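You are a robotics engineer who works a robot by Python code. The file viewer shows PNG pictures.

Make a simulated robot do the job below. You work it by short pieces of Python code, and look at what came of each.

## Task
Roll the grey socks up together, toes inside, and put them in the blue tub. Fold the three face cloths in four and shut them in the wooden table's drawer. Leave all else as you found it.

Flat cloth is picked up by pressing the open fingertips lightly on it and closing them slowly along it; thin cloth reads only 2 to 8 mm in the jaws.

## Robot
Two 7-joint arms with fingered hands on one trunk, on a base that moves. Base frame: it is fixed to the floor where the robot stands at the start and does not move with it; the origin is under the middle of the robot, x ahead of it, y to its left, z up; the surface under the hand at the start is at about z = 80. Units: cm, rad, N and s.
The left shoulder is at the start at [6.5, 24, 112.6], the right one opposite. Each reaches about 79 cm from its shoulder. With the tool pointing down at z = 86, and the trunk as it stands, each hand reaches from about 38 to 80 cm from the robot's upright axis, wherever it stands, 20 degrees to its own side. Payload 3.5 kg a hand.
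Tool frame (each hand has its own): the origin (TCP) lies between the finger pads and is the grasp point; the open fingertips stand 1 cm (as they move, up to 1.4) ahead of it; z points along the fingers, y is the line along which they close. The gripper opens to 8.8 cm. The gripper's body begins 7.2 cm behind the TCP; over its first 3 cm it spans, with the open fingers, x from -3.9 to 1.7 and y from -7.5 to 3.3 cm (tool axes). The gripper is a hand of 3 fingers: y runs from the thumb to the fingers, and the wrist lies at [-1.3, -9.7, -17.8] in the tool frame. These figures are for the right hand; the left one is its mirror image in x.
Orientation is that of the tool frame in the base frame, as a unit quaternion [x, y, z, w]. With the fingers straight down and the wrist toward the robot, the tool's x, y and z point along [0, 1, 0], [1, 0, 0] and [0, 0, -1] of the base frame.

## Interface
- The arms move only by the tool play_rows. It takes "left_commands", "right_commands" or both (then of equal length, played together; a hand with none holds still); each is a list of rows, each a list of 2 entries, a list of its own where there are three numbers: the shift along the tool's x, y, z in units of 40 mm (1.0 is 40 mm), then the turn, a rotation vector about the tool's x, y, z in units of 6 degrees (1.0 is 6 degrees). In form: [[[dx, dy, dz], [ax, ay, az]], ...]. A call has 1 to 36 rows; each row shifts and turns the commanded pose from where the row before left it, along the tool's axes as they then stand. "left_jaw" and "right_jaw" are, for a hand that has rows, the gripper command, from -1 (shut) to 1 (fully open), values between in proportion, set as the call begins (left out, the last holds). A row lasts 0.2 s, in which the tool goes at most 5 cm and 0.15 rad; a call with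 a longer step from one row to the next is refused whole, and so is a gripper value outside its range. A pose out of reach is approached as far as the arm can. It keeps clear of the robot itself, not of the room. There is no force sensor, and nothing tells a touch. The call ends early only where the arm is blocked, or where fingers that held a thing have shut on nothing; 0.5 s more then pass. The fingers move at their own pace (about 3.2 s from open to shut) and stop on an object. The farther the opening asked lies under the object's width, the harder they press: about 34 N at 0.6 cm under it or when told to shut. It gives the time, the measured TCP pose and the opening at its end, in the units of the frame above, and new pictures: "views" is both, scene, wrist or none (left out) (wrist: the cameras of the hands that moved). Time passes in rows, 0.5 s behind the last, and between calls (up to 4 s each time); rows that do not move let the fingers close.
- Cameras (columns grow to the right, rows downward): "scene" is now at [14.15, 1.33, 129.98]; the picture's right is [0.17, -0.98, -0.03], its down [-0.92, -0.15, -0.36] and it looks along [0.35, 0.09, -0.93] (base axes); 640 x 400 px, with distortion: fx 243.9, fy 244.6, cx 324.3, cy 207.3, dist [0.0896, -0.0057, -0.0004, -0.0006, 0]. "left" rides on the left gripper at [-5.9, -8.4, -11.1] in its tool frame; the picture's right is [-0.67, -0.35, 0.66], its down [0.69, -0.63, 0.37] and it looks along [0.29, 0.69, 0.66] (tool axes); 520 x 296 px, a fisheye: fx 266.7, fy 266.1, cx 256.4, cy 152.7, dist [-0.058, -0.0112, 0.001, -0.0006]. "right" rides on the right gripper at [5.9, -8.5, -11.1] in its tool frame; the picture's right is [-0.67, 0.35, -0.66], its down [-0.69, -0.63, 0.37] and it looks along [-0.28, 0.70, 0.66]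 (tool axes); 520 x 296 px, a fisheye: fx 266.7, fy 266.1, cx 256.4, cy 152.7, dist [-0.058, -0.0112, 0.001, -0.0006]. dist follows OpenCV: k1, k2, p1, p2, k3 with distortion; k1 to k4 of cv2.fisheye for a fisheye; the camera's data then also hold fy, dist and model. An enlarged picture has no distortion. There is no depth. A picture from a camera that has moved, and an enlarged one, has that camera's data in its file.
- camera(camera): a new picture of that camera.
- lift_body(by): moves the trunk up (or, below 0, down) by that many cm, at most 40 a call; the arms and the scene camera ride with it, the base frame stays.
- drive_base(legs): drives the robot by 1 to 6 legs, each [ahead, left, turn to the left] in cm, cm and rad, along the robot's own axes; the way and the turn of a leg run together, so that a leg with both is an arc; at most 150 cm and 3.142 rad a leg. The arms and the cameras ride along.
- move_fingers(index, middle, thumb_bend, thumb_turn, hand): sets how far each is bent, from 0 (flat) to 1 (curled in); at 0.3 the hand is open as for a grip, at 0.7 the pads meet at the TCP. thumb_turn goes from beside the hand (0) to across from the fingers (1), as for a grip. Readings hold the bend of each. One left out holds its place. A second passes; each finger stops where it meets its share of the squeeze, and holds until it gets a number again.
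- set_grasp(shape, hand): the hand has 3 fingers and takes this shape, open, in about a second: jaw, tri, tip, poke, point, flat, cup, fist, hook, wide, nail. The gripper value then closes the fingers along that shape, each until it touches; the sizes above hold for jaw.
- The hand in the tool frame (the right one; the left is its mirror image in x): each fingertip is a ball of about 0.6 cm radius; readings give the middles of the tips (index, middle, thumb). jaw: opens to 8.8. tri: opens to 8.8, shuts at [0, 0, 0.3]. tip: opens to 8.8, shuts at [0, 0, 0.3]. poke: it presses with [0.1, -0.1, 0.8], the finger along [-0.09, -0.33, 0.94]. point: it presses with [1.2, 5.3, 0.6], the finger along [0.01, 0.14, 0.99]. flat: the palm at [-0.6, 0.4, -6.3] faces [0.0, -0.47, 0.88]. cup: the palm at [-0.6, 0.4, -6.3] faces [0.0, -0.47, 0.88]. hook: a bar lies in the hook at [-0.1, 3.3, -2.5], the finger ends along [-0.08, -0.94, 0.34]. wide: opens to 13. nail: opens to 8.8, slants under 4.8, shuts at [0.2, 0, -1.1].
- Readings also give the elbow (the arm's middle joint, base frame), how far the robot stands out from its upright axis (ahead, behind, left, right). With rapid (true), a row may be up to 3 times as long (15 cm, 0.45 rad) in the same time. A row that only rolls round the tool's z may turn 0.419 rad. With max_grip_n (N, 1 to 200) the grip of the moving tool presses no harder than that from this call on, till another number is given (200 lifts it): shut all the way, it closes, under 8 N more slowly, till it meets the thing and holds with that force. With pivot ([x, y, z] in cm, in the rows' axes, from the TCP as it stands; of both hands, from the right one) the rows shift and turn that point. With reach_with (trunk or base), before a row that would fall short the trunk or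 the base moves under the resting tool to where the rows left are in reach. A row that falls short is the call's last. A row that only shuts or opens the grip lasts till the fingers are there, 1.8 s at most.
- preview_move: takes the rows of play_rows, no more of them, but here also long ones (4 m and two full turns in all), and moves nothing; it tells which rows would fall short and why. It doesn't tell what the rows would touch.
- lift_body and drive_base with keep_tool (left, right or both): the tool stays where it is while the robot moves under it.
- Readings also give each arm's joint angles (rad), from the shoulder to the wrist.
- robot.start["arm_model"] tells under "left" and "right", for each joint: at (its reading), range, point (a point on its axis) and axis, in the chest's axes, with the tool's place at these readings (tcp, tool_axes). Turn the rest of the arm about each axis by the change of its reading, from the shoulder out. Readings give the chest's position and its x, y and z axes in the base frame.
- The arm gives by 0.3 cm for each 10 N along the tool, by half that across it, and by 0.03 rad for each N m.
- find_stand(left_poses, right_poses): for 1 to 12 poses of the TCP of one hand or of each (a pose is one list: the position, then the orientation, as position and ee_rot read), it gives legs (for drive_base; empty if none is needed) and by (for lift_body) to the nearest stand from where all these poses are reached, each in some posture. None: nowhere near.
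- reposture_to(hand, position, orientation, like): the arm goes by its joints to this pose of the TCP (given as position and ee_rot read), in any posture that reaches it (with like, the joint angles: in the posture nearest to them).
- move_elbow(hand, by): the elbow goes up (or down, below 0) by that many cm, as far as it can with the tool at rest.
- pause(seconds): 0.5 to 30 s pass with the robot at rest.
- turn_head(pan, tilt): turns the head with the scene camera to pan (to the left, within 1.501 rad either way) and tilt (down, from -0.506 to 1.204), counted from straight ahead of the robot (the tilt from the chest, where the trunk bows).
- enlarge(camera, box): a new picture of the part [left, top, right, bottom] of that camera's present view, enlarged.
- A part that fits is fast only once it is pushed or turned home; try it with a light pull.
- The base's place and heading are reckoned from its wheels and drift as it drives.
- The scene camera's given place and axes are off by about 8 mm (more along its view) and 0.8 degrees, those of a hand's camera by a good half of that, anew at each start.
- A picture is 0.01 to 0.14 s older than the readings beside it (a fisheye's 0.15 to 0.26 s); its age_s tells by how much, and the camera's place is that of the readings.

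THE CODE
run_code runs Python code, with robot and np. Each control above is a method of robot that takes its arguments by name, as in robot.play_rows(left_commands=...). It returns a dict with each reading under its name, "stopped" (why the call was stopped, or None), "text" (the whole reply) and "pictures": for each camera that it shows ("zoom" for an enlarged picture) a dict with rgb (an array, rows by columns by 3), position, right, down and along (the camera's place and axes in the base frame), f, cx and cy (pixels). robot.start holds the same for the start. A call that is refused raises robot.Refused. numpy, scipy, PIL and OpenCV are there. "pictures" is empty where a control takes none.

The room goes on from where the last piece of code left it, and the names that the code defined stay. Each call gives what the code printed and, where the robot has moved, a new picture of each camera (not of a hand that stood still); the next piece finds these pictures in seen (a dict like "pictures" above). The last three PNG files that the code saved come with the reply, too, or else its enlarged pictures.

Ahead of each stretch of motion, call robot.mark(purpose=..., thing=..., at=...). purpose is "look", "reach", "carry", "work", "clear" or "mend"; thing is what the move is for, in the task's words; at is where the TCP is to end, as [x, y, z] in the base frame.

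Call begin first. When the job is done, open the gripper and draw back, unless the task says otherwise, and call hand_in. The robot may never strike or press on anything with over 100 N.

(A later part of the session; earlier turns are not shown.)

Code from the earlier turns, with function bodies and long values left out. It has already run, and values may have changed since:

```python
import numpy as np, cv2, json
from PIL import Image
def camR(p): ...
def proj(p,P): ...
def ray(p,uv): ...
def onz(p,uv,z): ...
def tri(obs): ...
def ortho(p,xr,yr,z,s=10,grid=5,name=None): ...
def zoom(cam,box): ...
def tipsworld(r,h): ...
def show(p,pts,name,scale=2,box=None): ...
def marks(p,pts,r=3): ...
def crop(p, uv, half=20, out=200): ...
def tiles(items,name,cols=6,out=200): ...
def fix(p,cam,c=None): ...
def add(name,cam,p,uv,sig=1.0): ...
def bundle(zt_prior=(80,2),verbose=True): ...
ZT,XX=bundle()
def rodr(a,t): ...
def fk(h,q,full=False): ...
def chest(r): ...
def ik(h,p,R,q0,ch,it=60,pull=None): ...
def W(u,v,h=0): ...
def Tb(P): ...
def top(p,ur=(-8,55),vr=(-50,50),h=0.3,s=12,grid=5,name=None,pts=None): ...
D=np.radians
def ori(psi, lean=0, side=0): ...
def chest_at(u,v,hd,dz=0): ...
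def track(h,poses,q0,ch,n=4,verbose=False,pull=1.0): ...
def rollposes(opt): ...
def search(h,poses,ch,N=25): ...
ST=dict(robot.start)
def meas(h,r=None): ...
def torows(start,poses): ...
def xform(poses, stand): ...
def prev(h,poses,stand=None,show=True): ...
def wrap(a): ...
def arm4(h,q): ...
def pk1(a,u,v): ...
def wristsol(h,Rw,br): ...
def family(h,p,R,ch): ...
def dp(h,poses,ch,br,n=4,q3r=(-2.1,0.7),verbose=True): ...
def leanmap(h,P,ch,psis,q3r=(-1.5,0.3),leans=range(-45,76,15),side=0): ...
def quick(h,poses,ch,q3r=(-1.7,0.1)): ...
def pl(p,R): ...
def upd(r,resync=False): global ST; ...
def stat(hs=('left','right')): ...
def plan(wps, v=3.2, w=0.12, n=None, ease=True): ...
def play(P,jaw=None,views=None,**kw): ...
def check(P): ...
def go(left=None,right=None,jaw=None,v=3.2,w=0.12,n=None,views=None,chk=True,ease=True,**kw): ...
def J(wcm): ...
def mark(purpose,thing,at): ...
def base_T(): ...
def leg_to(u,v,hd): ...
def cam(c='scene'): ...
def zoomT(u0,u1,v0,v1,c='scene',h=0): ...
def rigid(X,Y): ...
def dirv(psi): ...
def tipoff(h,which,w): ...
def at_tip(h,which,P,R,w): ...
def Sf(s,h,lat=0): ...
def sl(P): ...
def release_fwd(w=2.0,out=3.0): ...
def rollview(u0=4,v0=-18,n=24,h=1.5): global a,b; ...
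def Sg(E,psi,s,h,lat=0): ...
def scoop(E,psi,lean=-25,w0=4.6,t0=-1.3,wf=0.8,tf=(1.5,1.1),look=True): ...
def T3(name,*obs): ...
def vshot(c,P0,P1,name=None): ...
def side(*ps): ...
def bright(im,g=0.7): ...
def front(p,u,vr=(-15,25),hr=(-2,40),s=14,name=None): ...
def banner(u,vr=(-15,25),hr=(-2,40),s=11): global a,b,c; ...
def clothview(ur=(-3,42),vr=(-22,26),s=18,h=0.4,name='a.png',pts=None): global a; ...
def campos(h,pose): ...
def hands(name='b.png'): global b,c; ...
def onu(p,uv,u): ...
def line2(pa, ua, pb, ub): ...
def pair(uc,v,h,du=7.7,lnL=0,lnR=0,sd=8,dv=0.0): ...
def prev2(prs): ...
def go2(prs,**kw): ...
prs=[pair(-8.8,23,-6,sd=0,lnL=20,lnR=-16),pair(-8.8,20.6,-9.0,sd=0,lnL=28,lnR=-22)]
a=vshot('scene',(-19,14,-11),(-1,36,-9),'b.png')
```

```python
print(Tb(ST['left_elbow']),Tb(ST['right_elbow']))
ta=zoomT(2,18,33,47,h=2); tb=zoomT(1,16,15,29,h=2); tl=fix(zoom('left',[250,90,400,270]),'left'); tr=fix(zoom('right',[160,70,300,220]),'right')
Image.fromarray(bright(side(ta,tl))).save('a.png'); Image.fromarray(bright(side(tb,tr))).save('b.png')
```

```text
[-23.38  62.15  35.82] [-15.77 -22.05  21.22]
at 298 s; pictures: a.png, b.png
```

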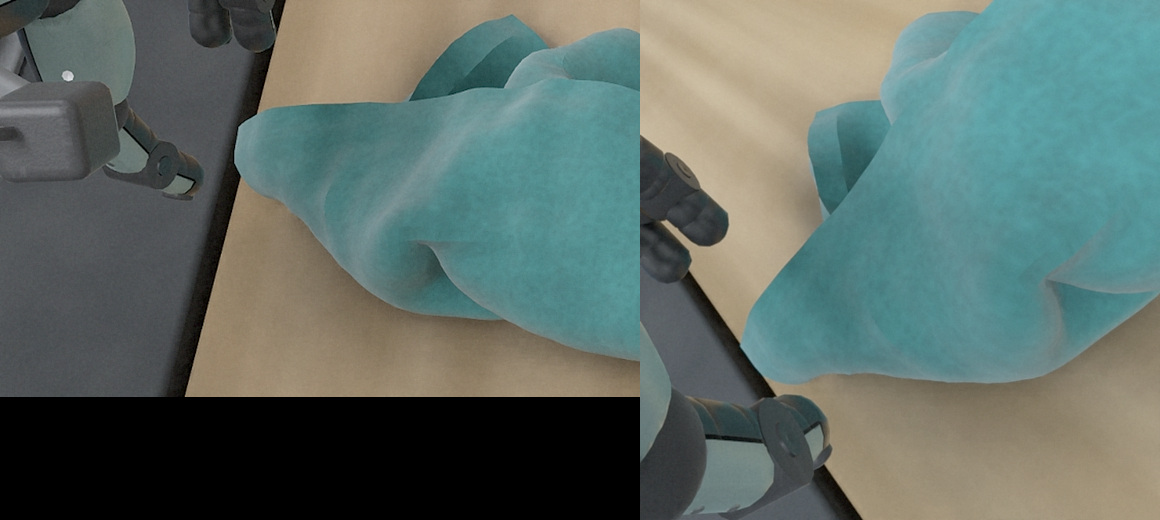

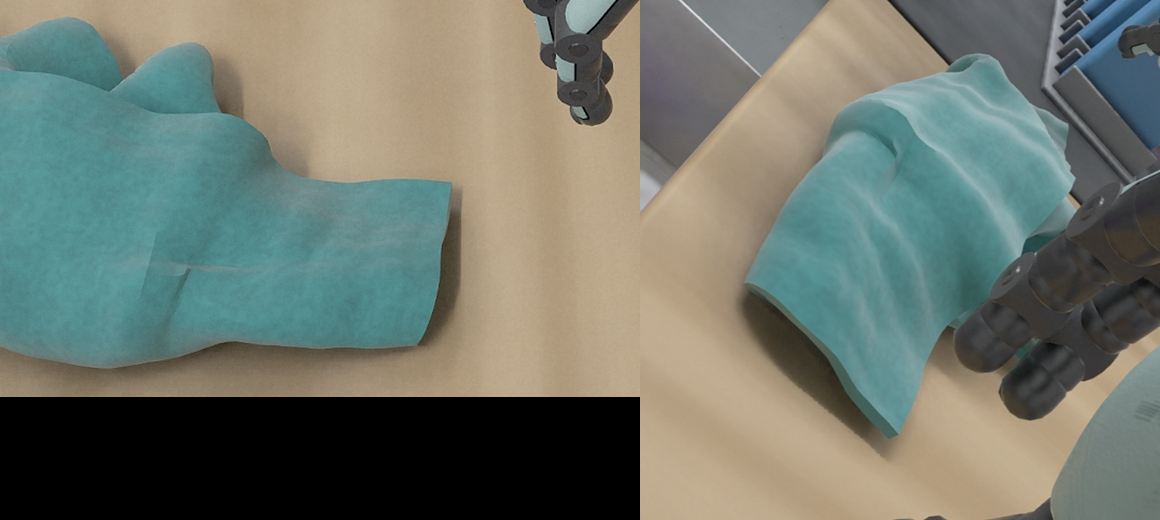

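```python
X=T3('Rcorner',(tb,(451,183)),(tr,(256,434))); T3('Rfold',(tb,(418,345)),(tr,(107,282))); print(Tb(onz(tb,[(380,181),(320,181)],ZT+1)))
c0=Tb(X)
mark('reach','green face cloth',W(c0[0]-1,c0[1]+1.8,1))
RR=ori(-2,3); pR=W(c0[0]-1.1,c0[1]+1.7,0.85)
r=go(right=[(W(7.5,17,7),ori(35,-6)),(pR+[0,0,3.2],RR)],left=[(W(9,39,11),ori(-15,-8,-10)),(W(10,36,14),ori(-20,-10,-25))],jaw={'right':J(2.8)}); stat()
b=fix(zoom('right',[110,90,330,296]),'right'); Image.fromarray(bright(marks(b,[X]+[np.r_[t[:2],ZT+0.3] for t in tipsworld(ST,'right')]))).save('b.png')
```

```text
Rcorner [ 9.2 18.3  0.9] [0.1, 0.1]
Rfold [ 3.2 19.4  0.7] [0.03, 0.03]
[[ 9.54 20.66  1.  ]
 [ 9.69 22.64  1.  ]]
left T [10.07 36.08 14.02] err [0.09 0.07 0.02] rot err 0.003 w 4.14 q [ 1.4   1.37 -1.41  1.72  1.89 -0.45  0.5 ]
right T [ 8.15 20.15  4.09] err [0.03 0.14 0.04] rot err 0.005 w 2.9 q [ 1.33  0.23 -1.07  1.3   1.09 -1.75  1.82]
at 301 s; pictures: scene, right, left, b.png
```

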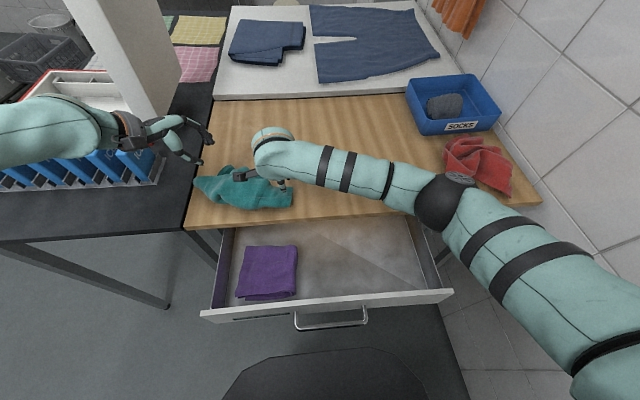

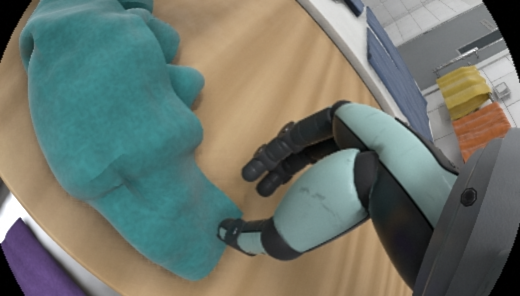

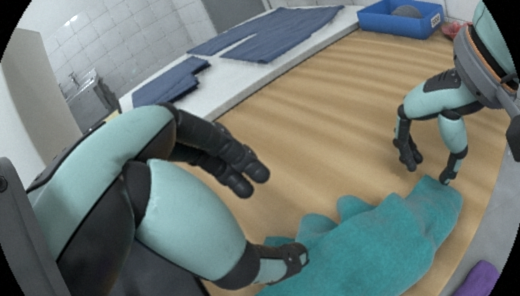

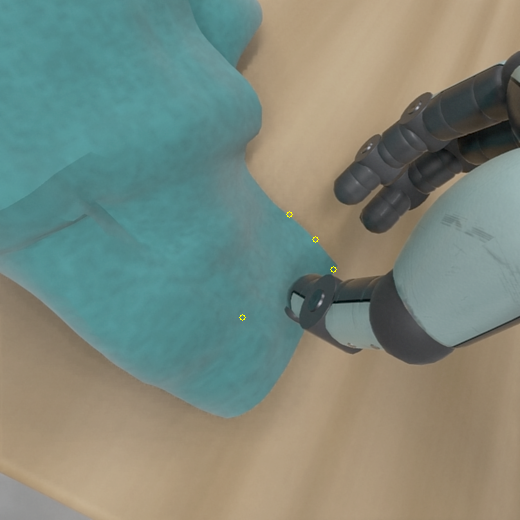

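```python
pR=W(8.6,19.95,0.75)
r=go(right=[(pR,RR)],v=1.1)
r=go(right=[(pR,RR)],n=6,jaw={'right':-1},max_grip_n=10); stat(['right']); print(ST['right_fingertips'])
b=fix(zoom('right',[160,130,320,296]),'right'); Image.fromarray(bright(b['rgb'])).save('b.png')
```

```text
right T [ 8.61 20.06  1.04] err [0.03 0.1  0.29] rot err 0.007 w 0.0 q [ 1.3   0.21 -1.1   1.22  1.02 -1.65  1.77]
[[0.63, 0.17, 0.33], [-1.09, 0.05, 0.41], [-0.06, -1.23, 0.38]]
at 306 s; pictures: scene, right, b.png
```

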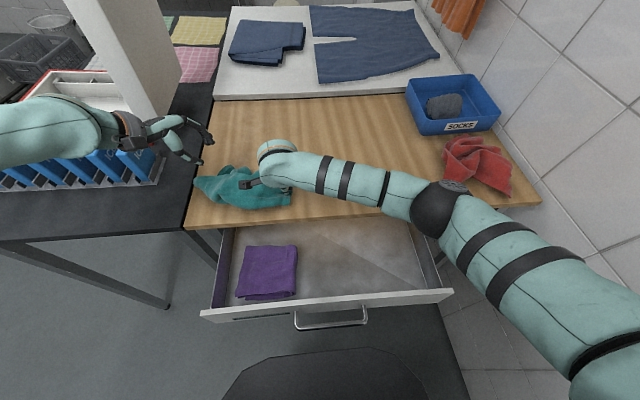

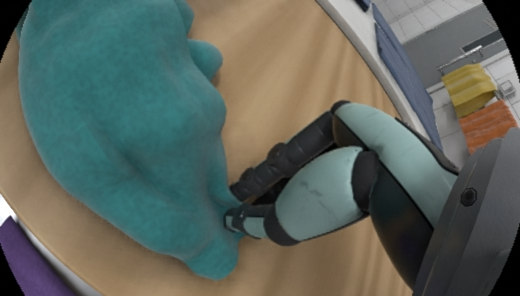

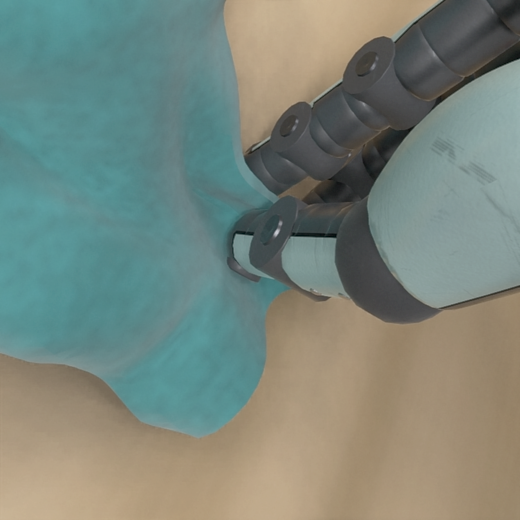

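```python
mark('carry','green face cloth',W(14,8,38))
r=go(right=[(W(10.5,20,12),ori(0,-5)),(W(13.5,17,28),ori(5,-22)),(W(14,8,38),ori(10,-35))],v=[2.8,3.4,2.8]); stat(['right']); print(Tb(ST['right_elbow']))
r=upd(robot.pause(seconds=1.0))
a=vshot('scene',(8,0,0),(20,18,34)); c=fix(zoom('left',[200,0,520,200]),'left'); Image.fromarray(bright(side(a,c))).save('a.png')
```

```text
right T [14.03  8.02 38.04] err [0.03 0.01 0.04] rot err 0.005 w 0.0 q [ 1.56  0.79 -0.77  1.8   1.05 -1.64  1.5 ]
[-12.52 -20.89  34.72]
at 311 s; pictures: scene, right, a.png
```

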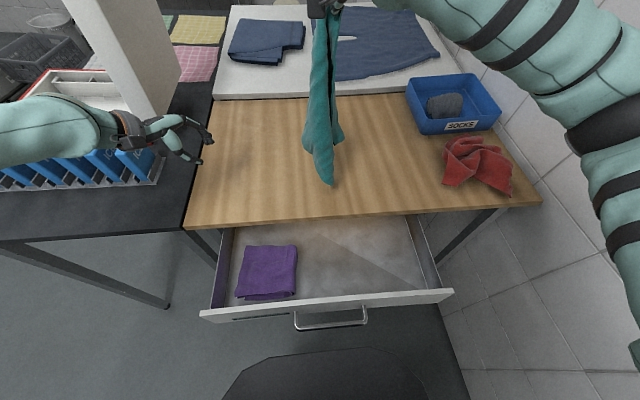

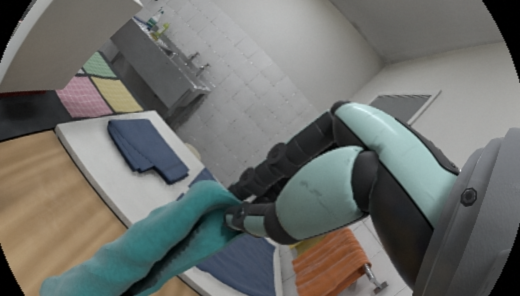

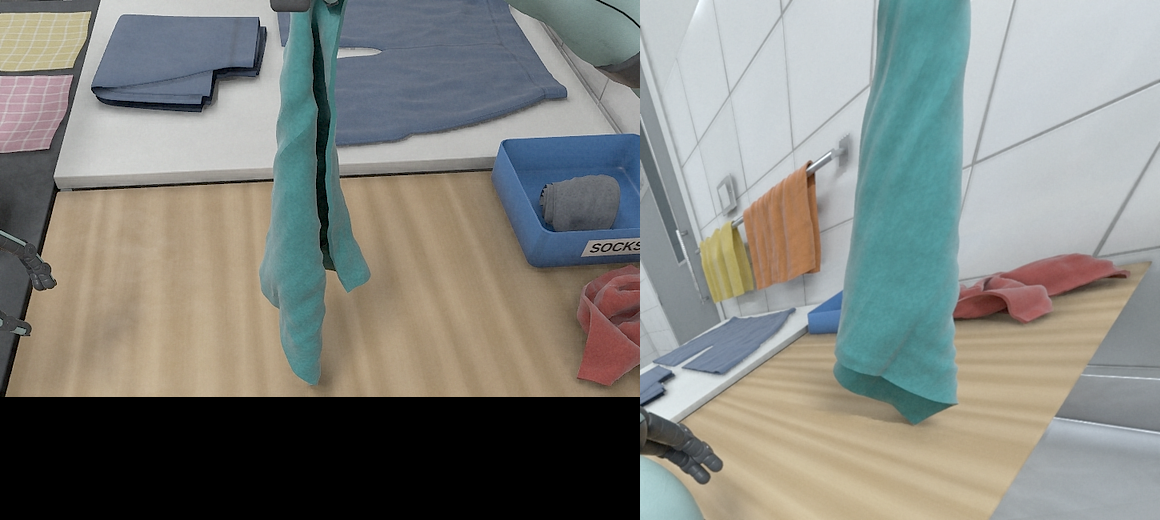

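```python
a=vshot('scene',(10,3,2),(19,14,18)); a2=vshot('scene',(11,4,16),(17,12,38)); c=fix(zoom('left',[300,0,440,130]),'left'); b=fix(zoom('right',[0,170,250,296]),'right')
Image.fromarray(bright(side(a,a2),0.6)).save('a.png'); Image.fromarray(bright(side(c,b),0.6)).save('b.png')
Image.fromarray(np.hstack([front(a,14,vr=(-2,20),hr=(-2,22),s=20)])).save('c.png')
```

```text
at 315 s; pictures: a.png, b.png, c.png
```

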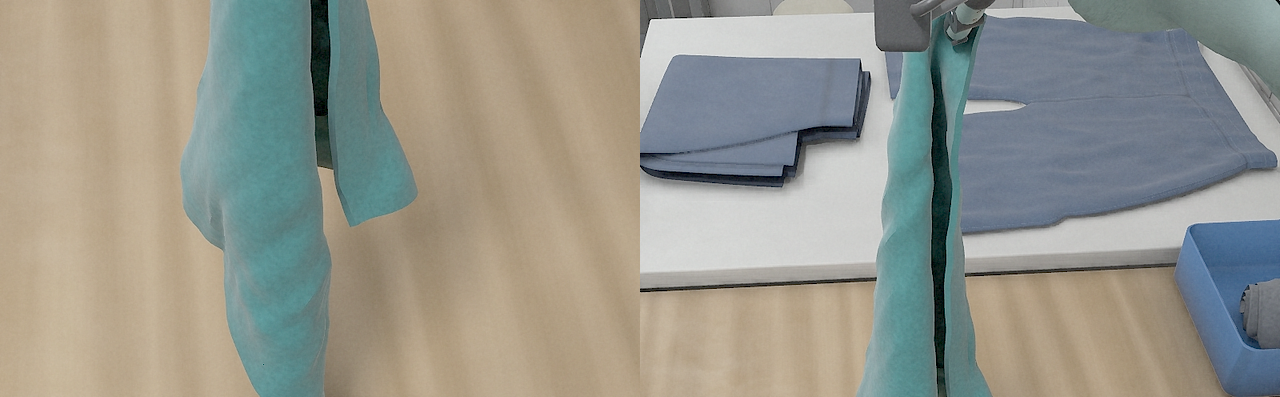

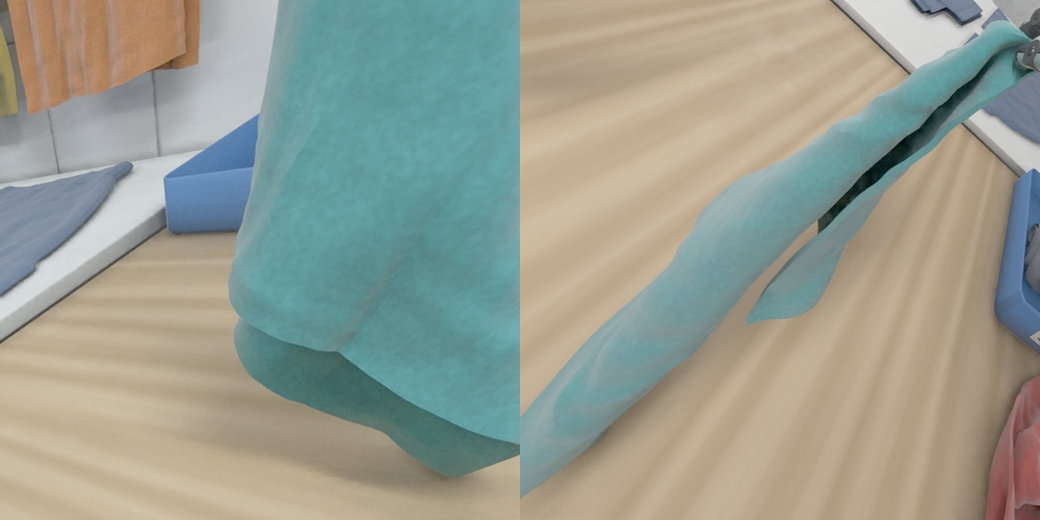

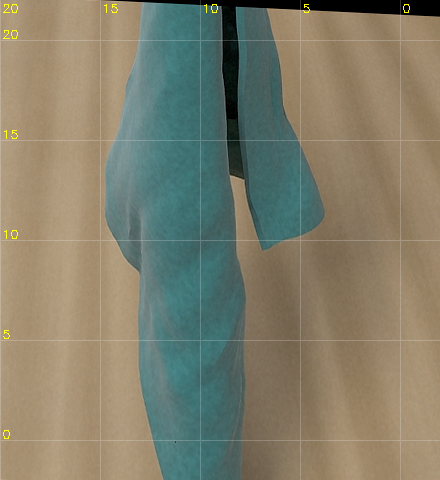

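```python
C1=T3('corner',(a,(352,226)),(b,(227,322)))
T3('flap right',(a,(417,192)),(b,(306,298)))
a3=vshot('scene',(8,5,0),(16,14,10)); c3=fix(zoom('left',[340,20,470,150]),'left'); b3=fix(zoom('right',[0,220,130,296]),'right')
Image.fromarray(bright(side(a3,c3),0.6)).save('a.png'); Image.fromarray(bright(b3['rgb'],0.6)).save('b.png')
print(Tb(c3['position']))
```

```text
corner [11.7  7.  11.7] [0.13, 0.13]
flap right [14.5  3.4 11.1] [0.3, 0.3]
[ 1.4  37.97 24.63]
at 315 s; pictures: a.png, b.png
```

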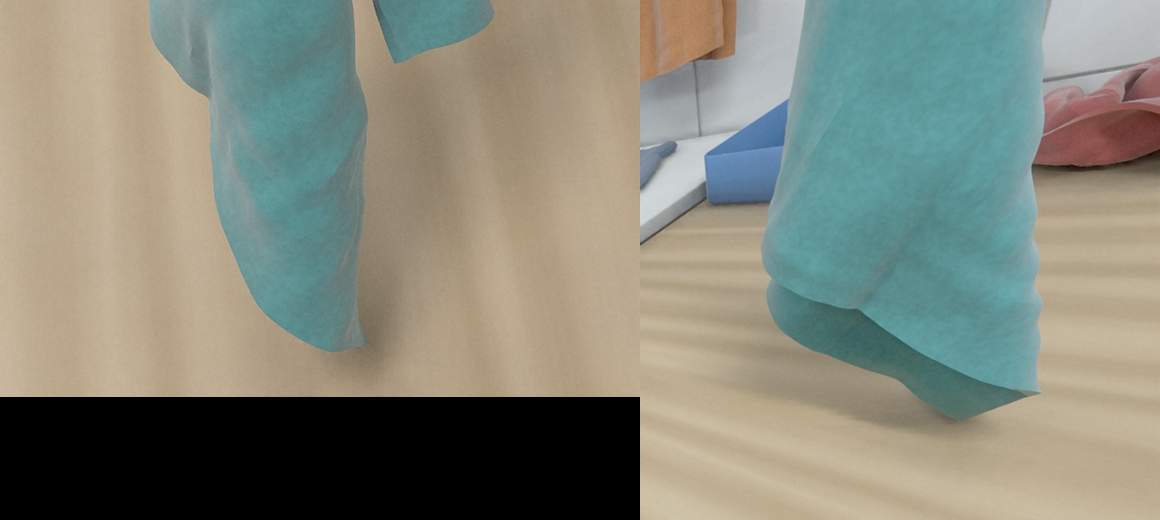

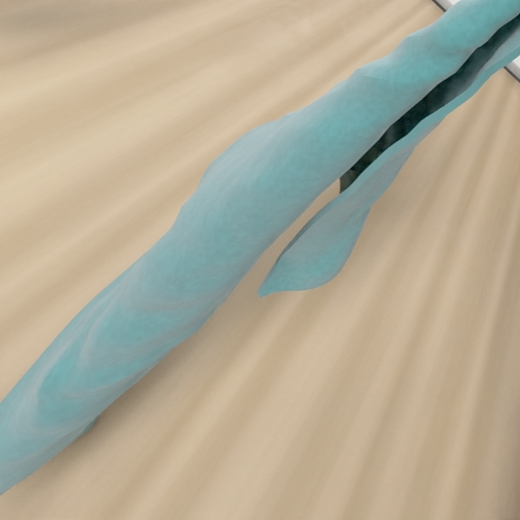

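```python
ch=chest(ST)
def rotp(P,c,deg): 
    P=np.array(P,float); d=P[:2]-c; R=np.array([[np.cos(D(deg)),-np.sin(D(deg))],[np.sin(D(deg)),np.cos(D(deg))]]); return np.r_[c+R@d,P[2]]
for rot in (0,-25,-45):
    T_=rotp((12.8,6.2,13.0),np.array([14,8.]),rot); R=ori(92+rot,0,-78); p=W(*T_)
    L=[(W(2,26,15),ori(15+rot/3,-10,-50)),(p-9*R[:,2],R),(p,R)]
    r=prev('left',L,show=False); o=dp('left',L[1:],ch,-1,verbose=0)
    print(rot,T_.round(1),r['text'].split('\n')[0][:200], None if o is None else (round(o[2],2),o[0][-1][0].round(2),Tb(o[0][-1][2]).round(0)))
    r=prev('right',[(W(14,8,38),ori(10+rot,-35))],show=False); print('   ',r['text'].split('\n')[0][:150])
```

```text
0 [12.8  6.2 13. ] left hand would fall short: row 2, 3 (row 2: the arm would meet the robot's body; short by 5.1 cm and 0.314 rad; the last pose is in reach with the trunk moved by -5.0 cm; with reach_with the robot lo (np.float64(0.15), array([ 1.6 , -0.25, -1.6 ,  0.6 ,  1.09, -2.25, -2.06]), array([-17.,  20.,  25.]))
    every row is in reach
-25 [12.2  6.9 13. ] left hand would fall short: row 3 (row 3: the arm would meet the robot's body; short by 1.8 cm and 0.0 rad; another posture of the arm reaches the last pose; with reach_with the robot looks for a plac (np.float64(-1.11), array([ 1.2 ,  0.12, -1.2 ,  1.34,  0.26, -2.02, -2.58]), array([-15.,  33.,  17.]))
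    every row is in reach
-45 [11.9  7.6 13. ] every row is in reach (np.float64(0.36), array([ 1.3 ,  0.41, -1.4 ,  1.6 ,  0.22, -1.63, -2.64]), array([-13.,  40.,  21.]))
    every row is in reach
at 315 s; pictures: scene
```

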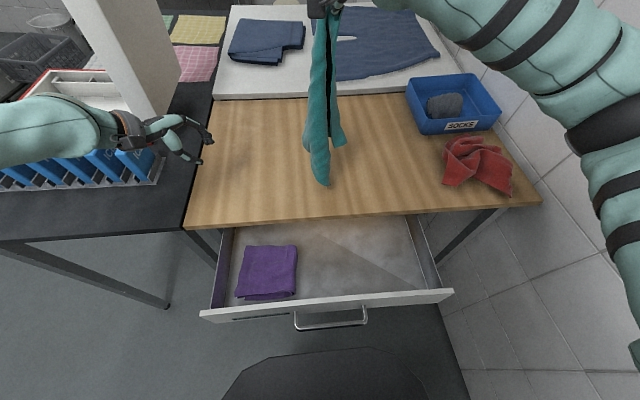

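```python
mark('reach','green face cloth',W(11,6,13))
r=go(right=[(W(13.5,7,38),ori(-15,-35)),(W(13,6,38),ori(-42,-35))],left=[(W(5,28,15),ori(5,-8,-45)),(W(2,19,15),ori(32,0,-72))],jaw={'left':J(3.0)},v=2.4,w=0.1); stat(); print(Tb(ST['left_elbow']))
r=upd(robot.pause(seconds=1.0))
a=vshot('scene',(7,0,5),(17,12,18)); c=fix(zoom('left',[200,60,420,280]),'left'); b=fix(zoom('right',[0,170,250,296]),'right')
Image.fromarray(bright(side(a,c),0.6)).save('a.png'); Image.fromarray(bright(b['rgb'],0.6)).save('b.png')
```

```text
left T [ 2.04 19.13 15.06] err [0.06 0.12 0.06] rot err 0.003 w 2.97 q [ 0.59  0.68 -0.73  2.26  0.18 -1.25  2.68]
right T [13.05  6.09 38.03] err [0.06 0.08 0.03] rot err 0.004 w 0.0 q [ 1.56  0.13 -0.46  1.37  0.8  -2.89  2.22]
[-27.29  53.39  10.92]
at 321 s; pictures: scene, right, left, a.png, b.png
```

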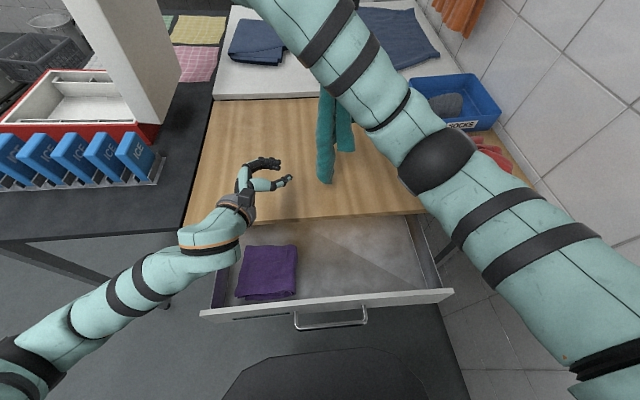

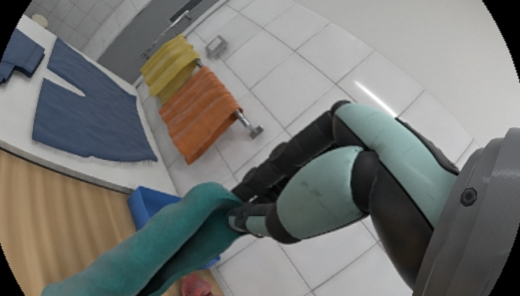

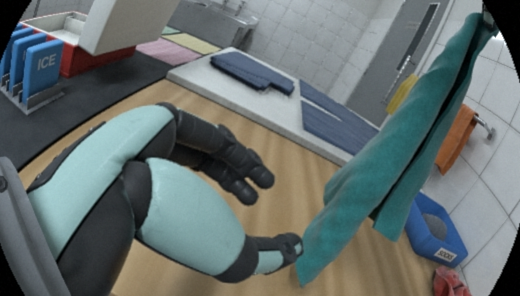

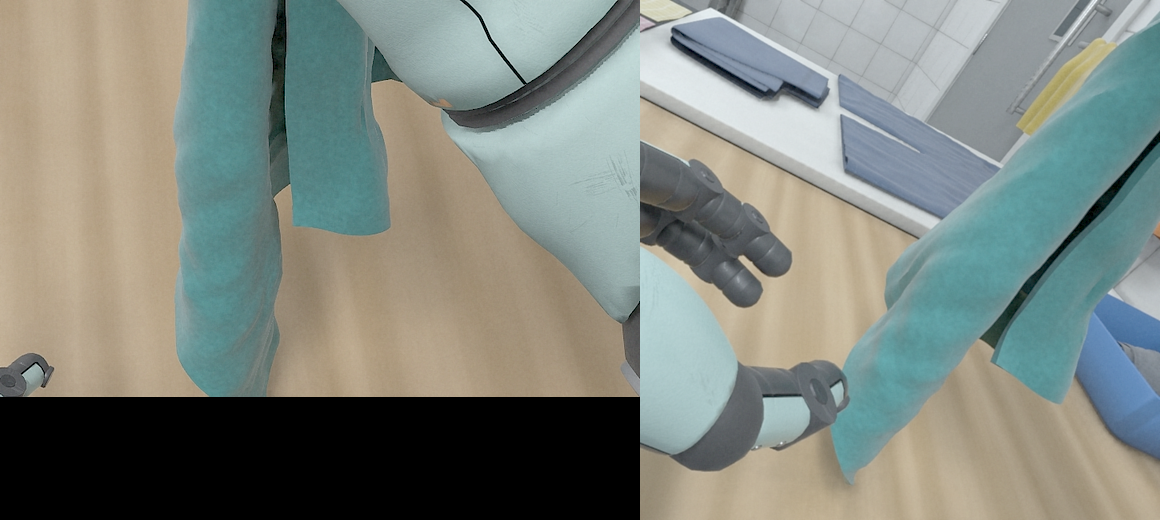

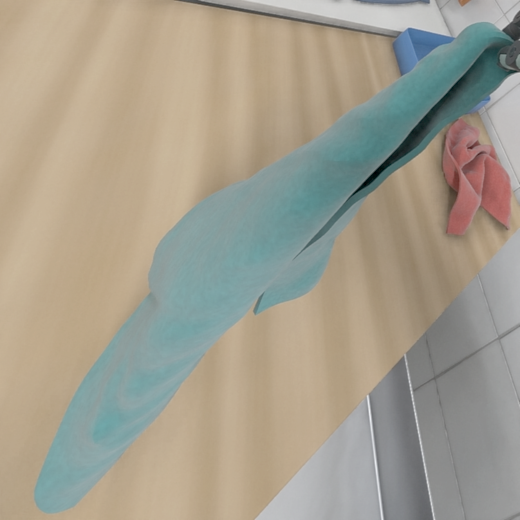

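```python
C1=T3('corner',(a,(293,226)),(c,(351,362)),(b,(254,314)))
T3('flap right',(a,(385,232)),(c,(421,403)))
def onh(p,uv,h): return Tb(onz(p,uv,ZT+h))
im=np.zeros((600,600,3),np.uint8); 
# silhouette rays of the body at h=13, seen from above
def TT(q): return (int(300-(q[1]-6)*25),int(300-(q[0]-12)*25))
for p,col in ((a,(255,0,0)),(c,(0,255,0)),(b,(0,128,255))):
    hsv=cv2.cvtColor(p['rgb'],cv2.COLOR_RGB2HSV); m=((hsv[...,0]>75)&(hsv[...,0]<98)&(hsv[...,1]>70)).astype(np.uint8)*255
    q=dict(p); q['rgb']=np.dstack([m,m,m]); t=top(q,ur=(0,24),vr=(-6,18),h=13,s=25,grid=0)[...,0]
    im[...,[i for i in range(3) if col[i]>200][0]]=t
for k in range(0,25,2): cv2.putText(im,str(k),(2,TT((k,0))[1]),0,0.4,(255,255,0),1); cv2.putText(im,str(k-6),(TT((0,k-6))[0],12),0,0.4,(255,255,0),1)
cv2.circle(im,TT(Tb(C1)),4,(0,0,0),2)
Image.fromarray(im).save('a.png')
```

```text
corner [10.5  6.5 11.9] [0.33, 0.38, 0.55]
flap right [10.2  2.7 11.6] [0.14, 0.14]
at 321 s; pictures: a.png
```

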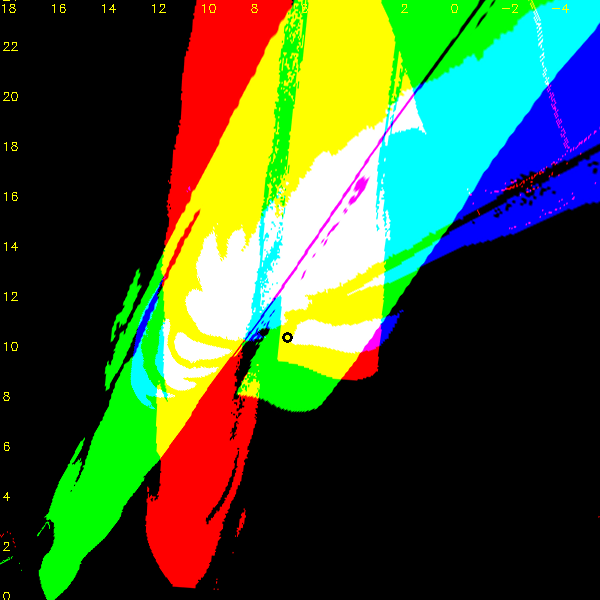

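```python
a=vshot('scene',(7,0,5),(17,12,18)); c=fix(zoom('left',[300,150,420,280]),'left')
Image.fromarray(bright(np.hstack([np.pad(marks(a,[C1]),((0,123),(0,0),(0,0))),marks(c,[C1])]),0.6)).save('a.png')
for psi in (45,52,60):
    for sd in (-75,-60,-48):
        R=ori(psi,0,sd); p=W(10.3,5.4,13.2)
        r=prev('left',[(p-7*R[:,2],R),(p,R)],show=False); print(psi,sd,r['text'].split('\n')[0][:130])
```

```text
45 -75 every row is in reach
45 -60 every row is in reach
45 -48 left hand would fall short: row 1, 2 (row 1: the arm would meet the other arm; short by 1.4 cm and 0.052 rad; another posture of t
52 -75 every row is in reach
52 -60 every row is in reach
52 -48 left hand would fall short: row 1, 2 (row 1: the arm would meet the other arm; short by 2.4 cm and 0.105 rad; another posture of t
60 -75 every row is in reach
60 -60 left hand would fall short: row 1, 2 (row 1: the arm would meet the other arm; short by 1.0 cm and 0.052 rad; another posture of t
60 -48 left hand would fall short: row 1, 2 (row 1: the arm would meet the other arm; short by 3.3 cm and 0.175 rad; the last pose is in
at 321 s; pictures: scene, a.png
```

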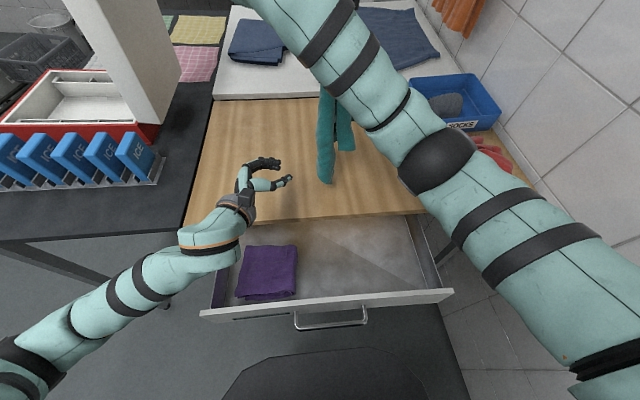

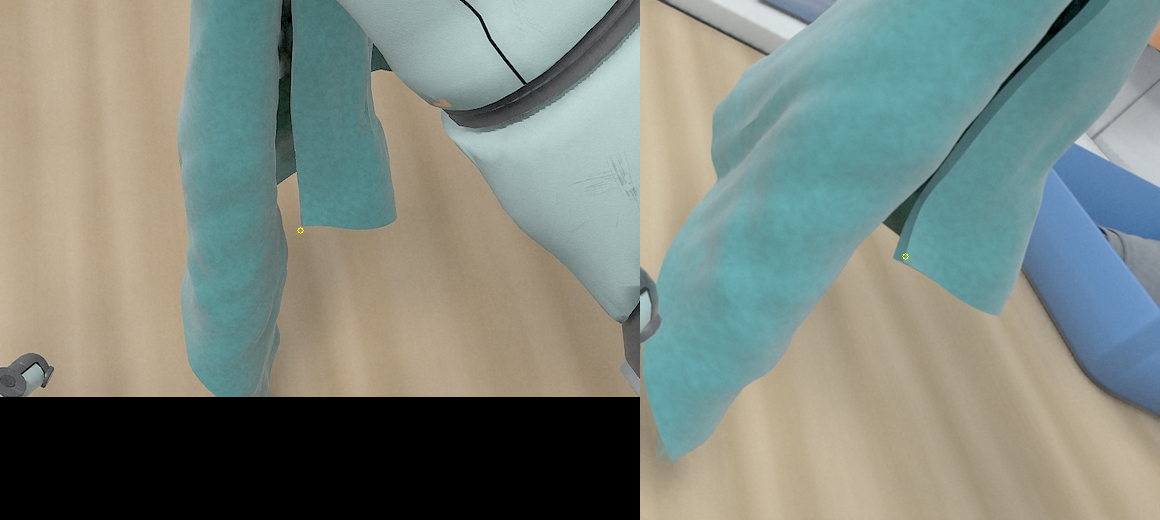

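```python
Rl=ori(60,0,-75)
r=go(left=[(W(2.5,9,13.6),ori(54,0,-75)),(W(6,5.9,13.2),Rl),(W(10.6,5.5,13.1),Rl)],v=[2.6,2,1.2],jaw={'left':J(2.7)}); stat(['left'])
a=vshot('scene',(7,0,8),(14,12,17)); c=fix(zoom('left',[220,130,380,296]),'left')
Image.fromarray(bright(side(a,c),0.6)).save('a.png')
```

```text
left T [10.66  5.55 13.09] err [ 0.07  0.04 -0.01] rot err 0.004 w 2.82 q [ 0.81 -0.1  -0.75  1.46 -0.38 -1.58  3.02]
at 325 s; pictures: scene, left, a.png
```

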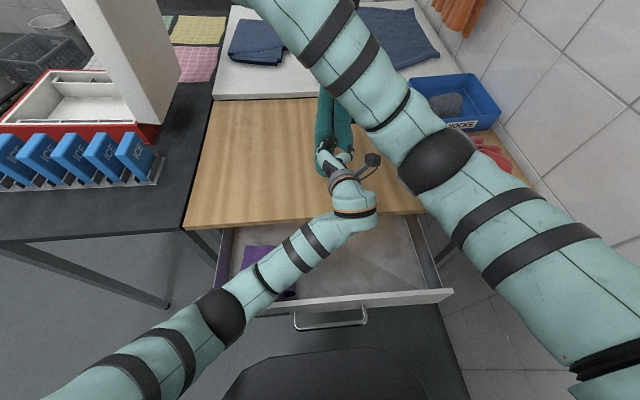

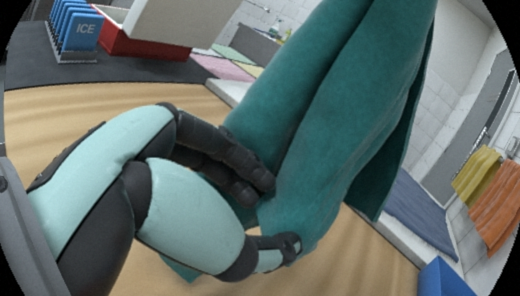

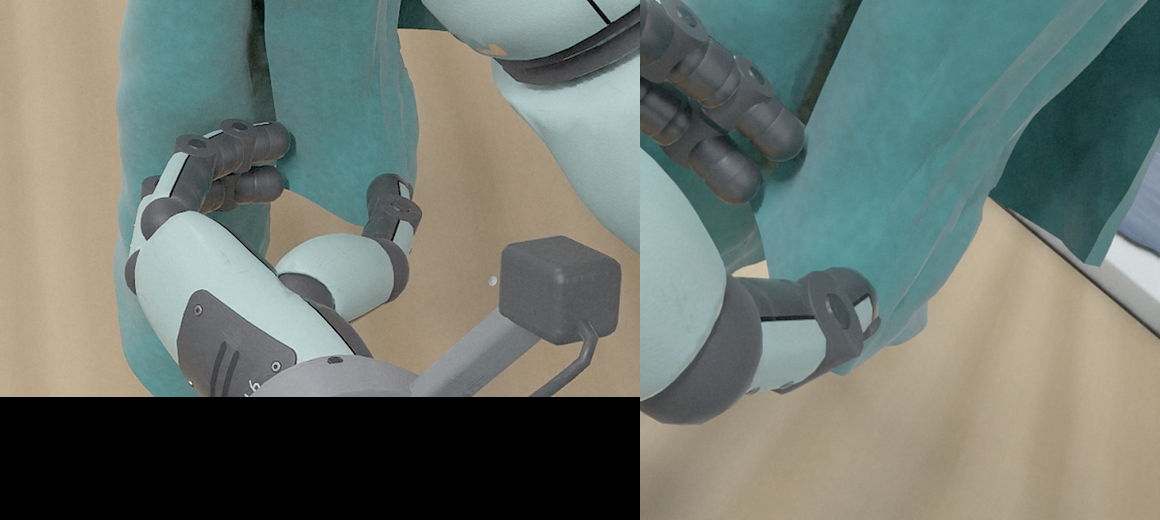

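```python
for h in (11,12,13): print(h,onh(c,[(450,262),(352,195)],h).round(1).tolist())
print(onh(a,[(400,27),(435,28)],12).round(1))
c=fix(zoom('left',[300,0,470,240]),'left'); Image.fromarray(bright(c['rgb'],0.6)).save('a.png')
ch=chest(ST)
for psi in (60,80,100):
    for P_ in ((12,4,38),(10,0,38)):
        r=prev('right',[(W(13,6,38),ori(10,-35)),(W(*P_),ori(psi,-30))],show=False); o=dp('right',[(W(*P_),ori(psi,-30))],ch,-1,verbose=0)
        print(psi,P_,r['text'].split('\n')[0][:130],None if o is None else (o[0][0][0].round(1),Tb(o[0][0][2]).round(0)))
```

```text
11 [[24.0, -1.4, 11.0], [22.9, 2.4, 11.0]]
12 [[21.5, -0.9, 12.0], [20.6, 2.6, 12.0]]
13 [[19.1, -0.4, 13.0], [18.2, 2.7, 13.0]]
[[19.5  1.9 12. ]
 [19.4  0.7 12. ]]
60 (12, 4, 38) every row is in reach (array([ 1.4,  0.8, -0.4,  1.5,  2. , -1.3,  0.1]), array([-14., -25.,  31.]))
60 (10, 0, 38) every row is in reach (array([ 1.3,  1. , -0.4,  1.5,  2.1, -1.3,  0.1]), array([-17., -28.,  31.]))
80 (12, 4, 38) every row is in reach (array([ 1.4,  0.6, -0.2,  1.1,  2.3, -1.8, -0.1]), array([-12., -19.,  31.]))
80 (10, 0, 38) every row is in reach (array([ 1.4,  0.8, -0.2,  1.2,  2.4, -1.8, -0.1]), array([-13., -23.,  30.]))
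100 (12, 4, 38) every row is in reach (array([ 1.7,  0.5, -0. ,  0.4,  2.5, -2.4, -0.3]), array([-11., -12.,  38.]))
100 (10, 0, 38) every row is in reach (array([ 2. ,  0.9, -1.8,  0.7, -2.4, -1.9, -0.9]), array([-14., -20.,  45.]))
at 326 s; pictures: scene, a.png
```

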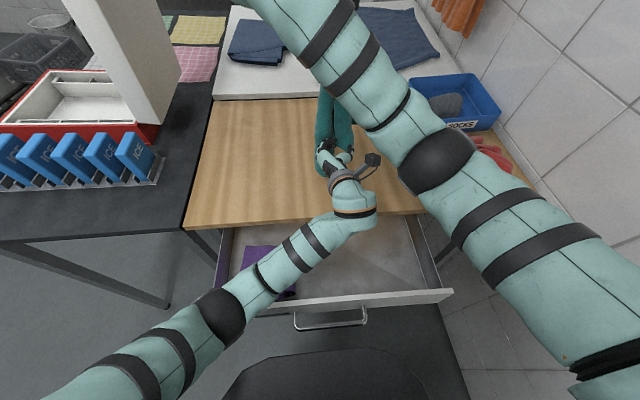

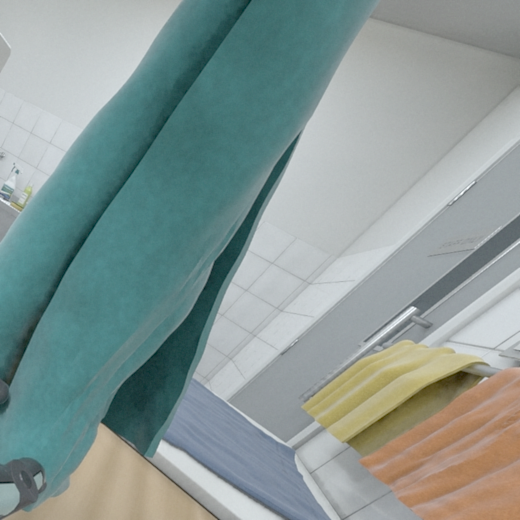

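```python
mark('mend','green face cloth',W(10,11,13))
Lw=[(W(4.5,7,13.4),ori(56,0,-75)),(W(2,18,15),ori(30,0,-72)),(W(8,25,15.5),ori(0,0,-72)),(W(13,22,15),ori(-25,0,-75))]
Rw=[(W(13,6,38),ori(-40,-35)),(W(12.5,5,38.3),ori(-10,-35)),(W(11,3.5,38.5),ori(38,-33)),(W(10,2,38.5),ori(82,-30))]
r=go(left=Lw,right=Rw,v=2.6,w=0.11); stat(); print(Tb(ST['left_elbow']),Tb(ST['right_elbow']))
r=upd(robot.pause(seconds=2.0))
a=vshot('scene',(5,-3,5),(16,14,18)); c=fix(zoom('left',[200,60,420,280]),'left')
Image.fromarray(bright(side(a,c),0.6)).save('a.png')
```

```text
left T [13.09 22.07 14.97] err [ 0.1   0.05 -0.03] rot err 0.002 w 2.82 q [ 1.55  0.83 -1.84  1.01  0.2   1.07  2.2 ]
right T [10.01  2.07 38.46] err [ 0.02  0.07 -0.04] rot err 0.007 w 0.0 q [ 1.41  0.71 -0.19  1.2   2.4  -1.83 -0.11]
[-13.1   49.78  31.92] [-12.86 -21.25  30.82]
at 334 s; pictures: scene, right, left, a.png
```

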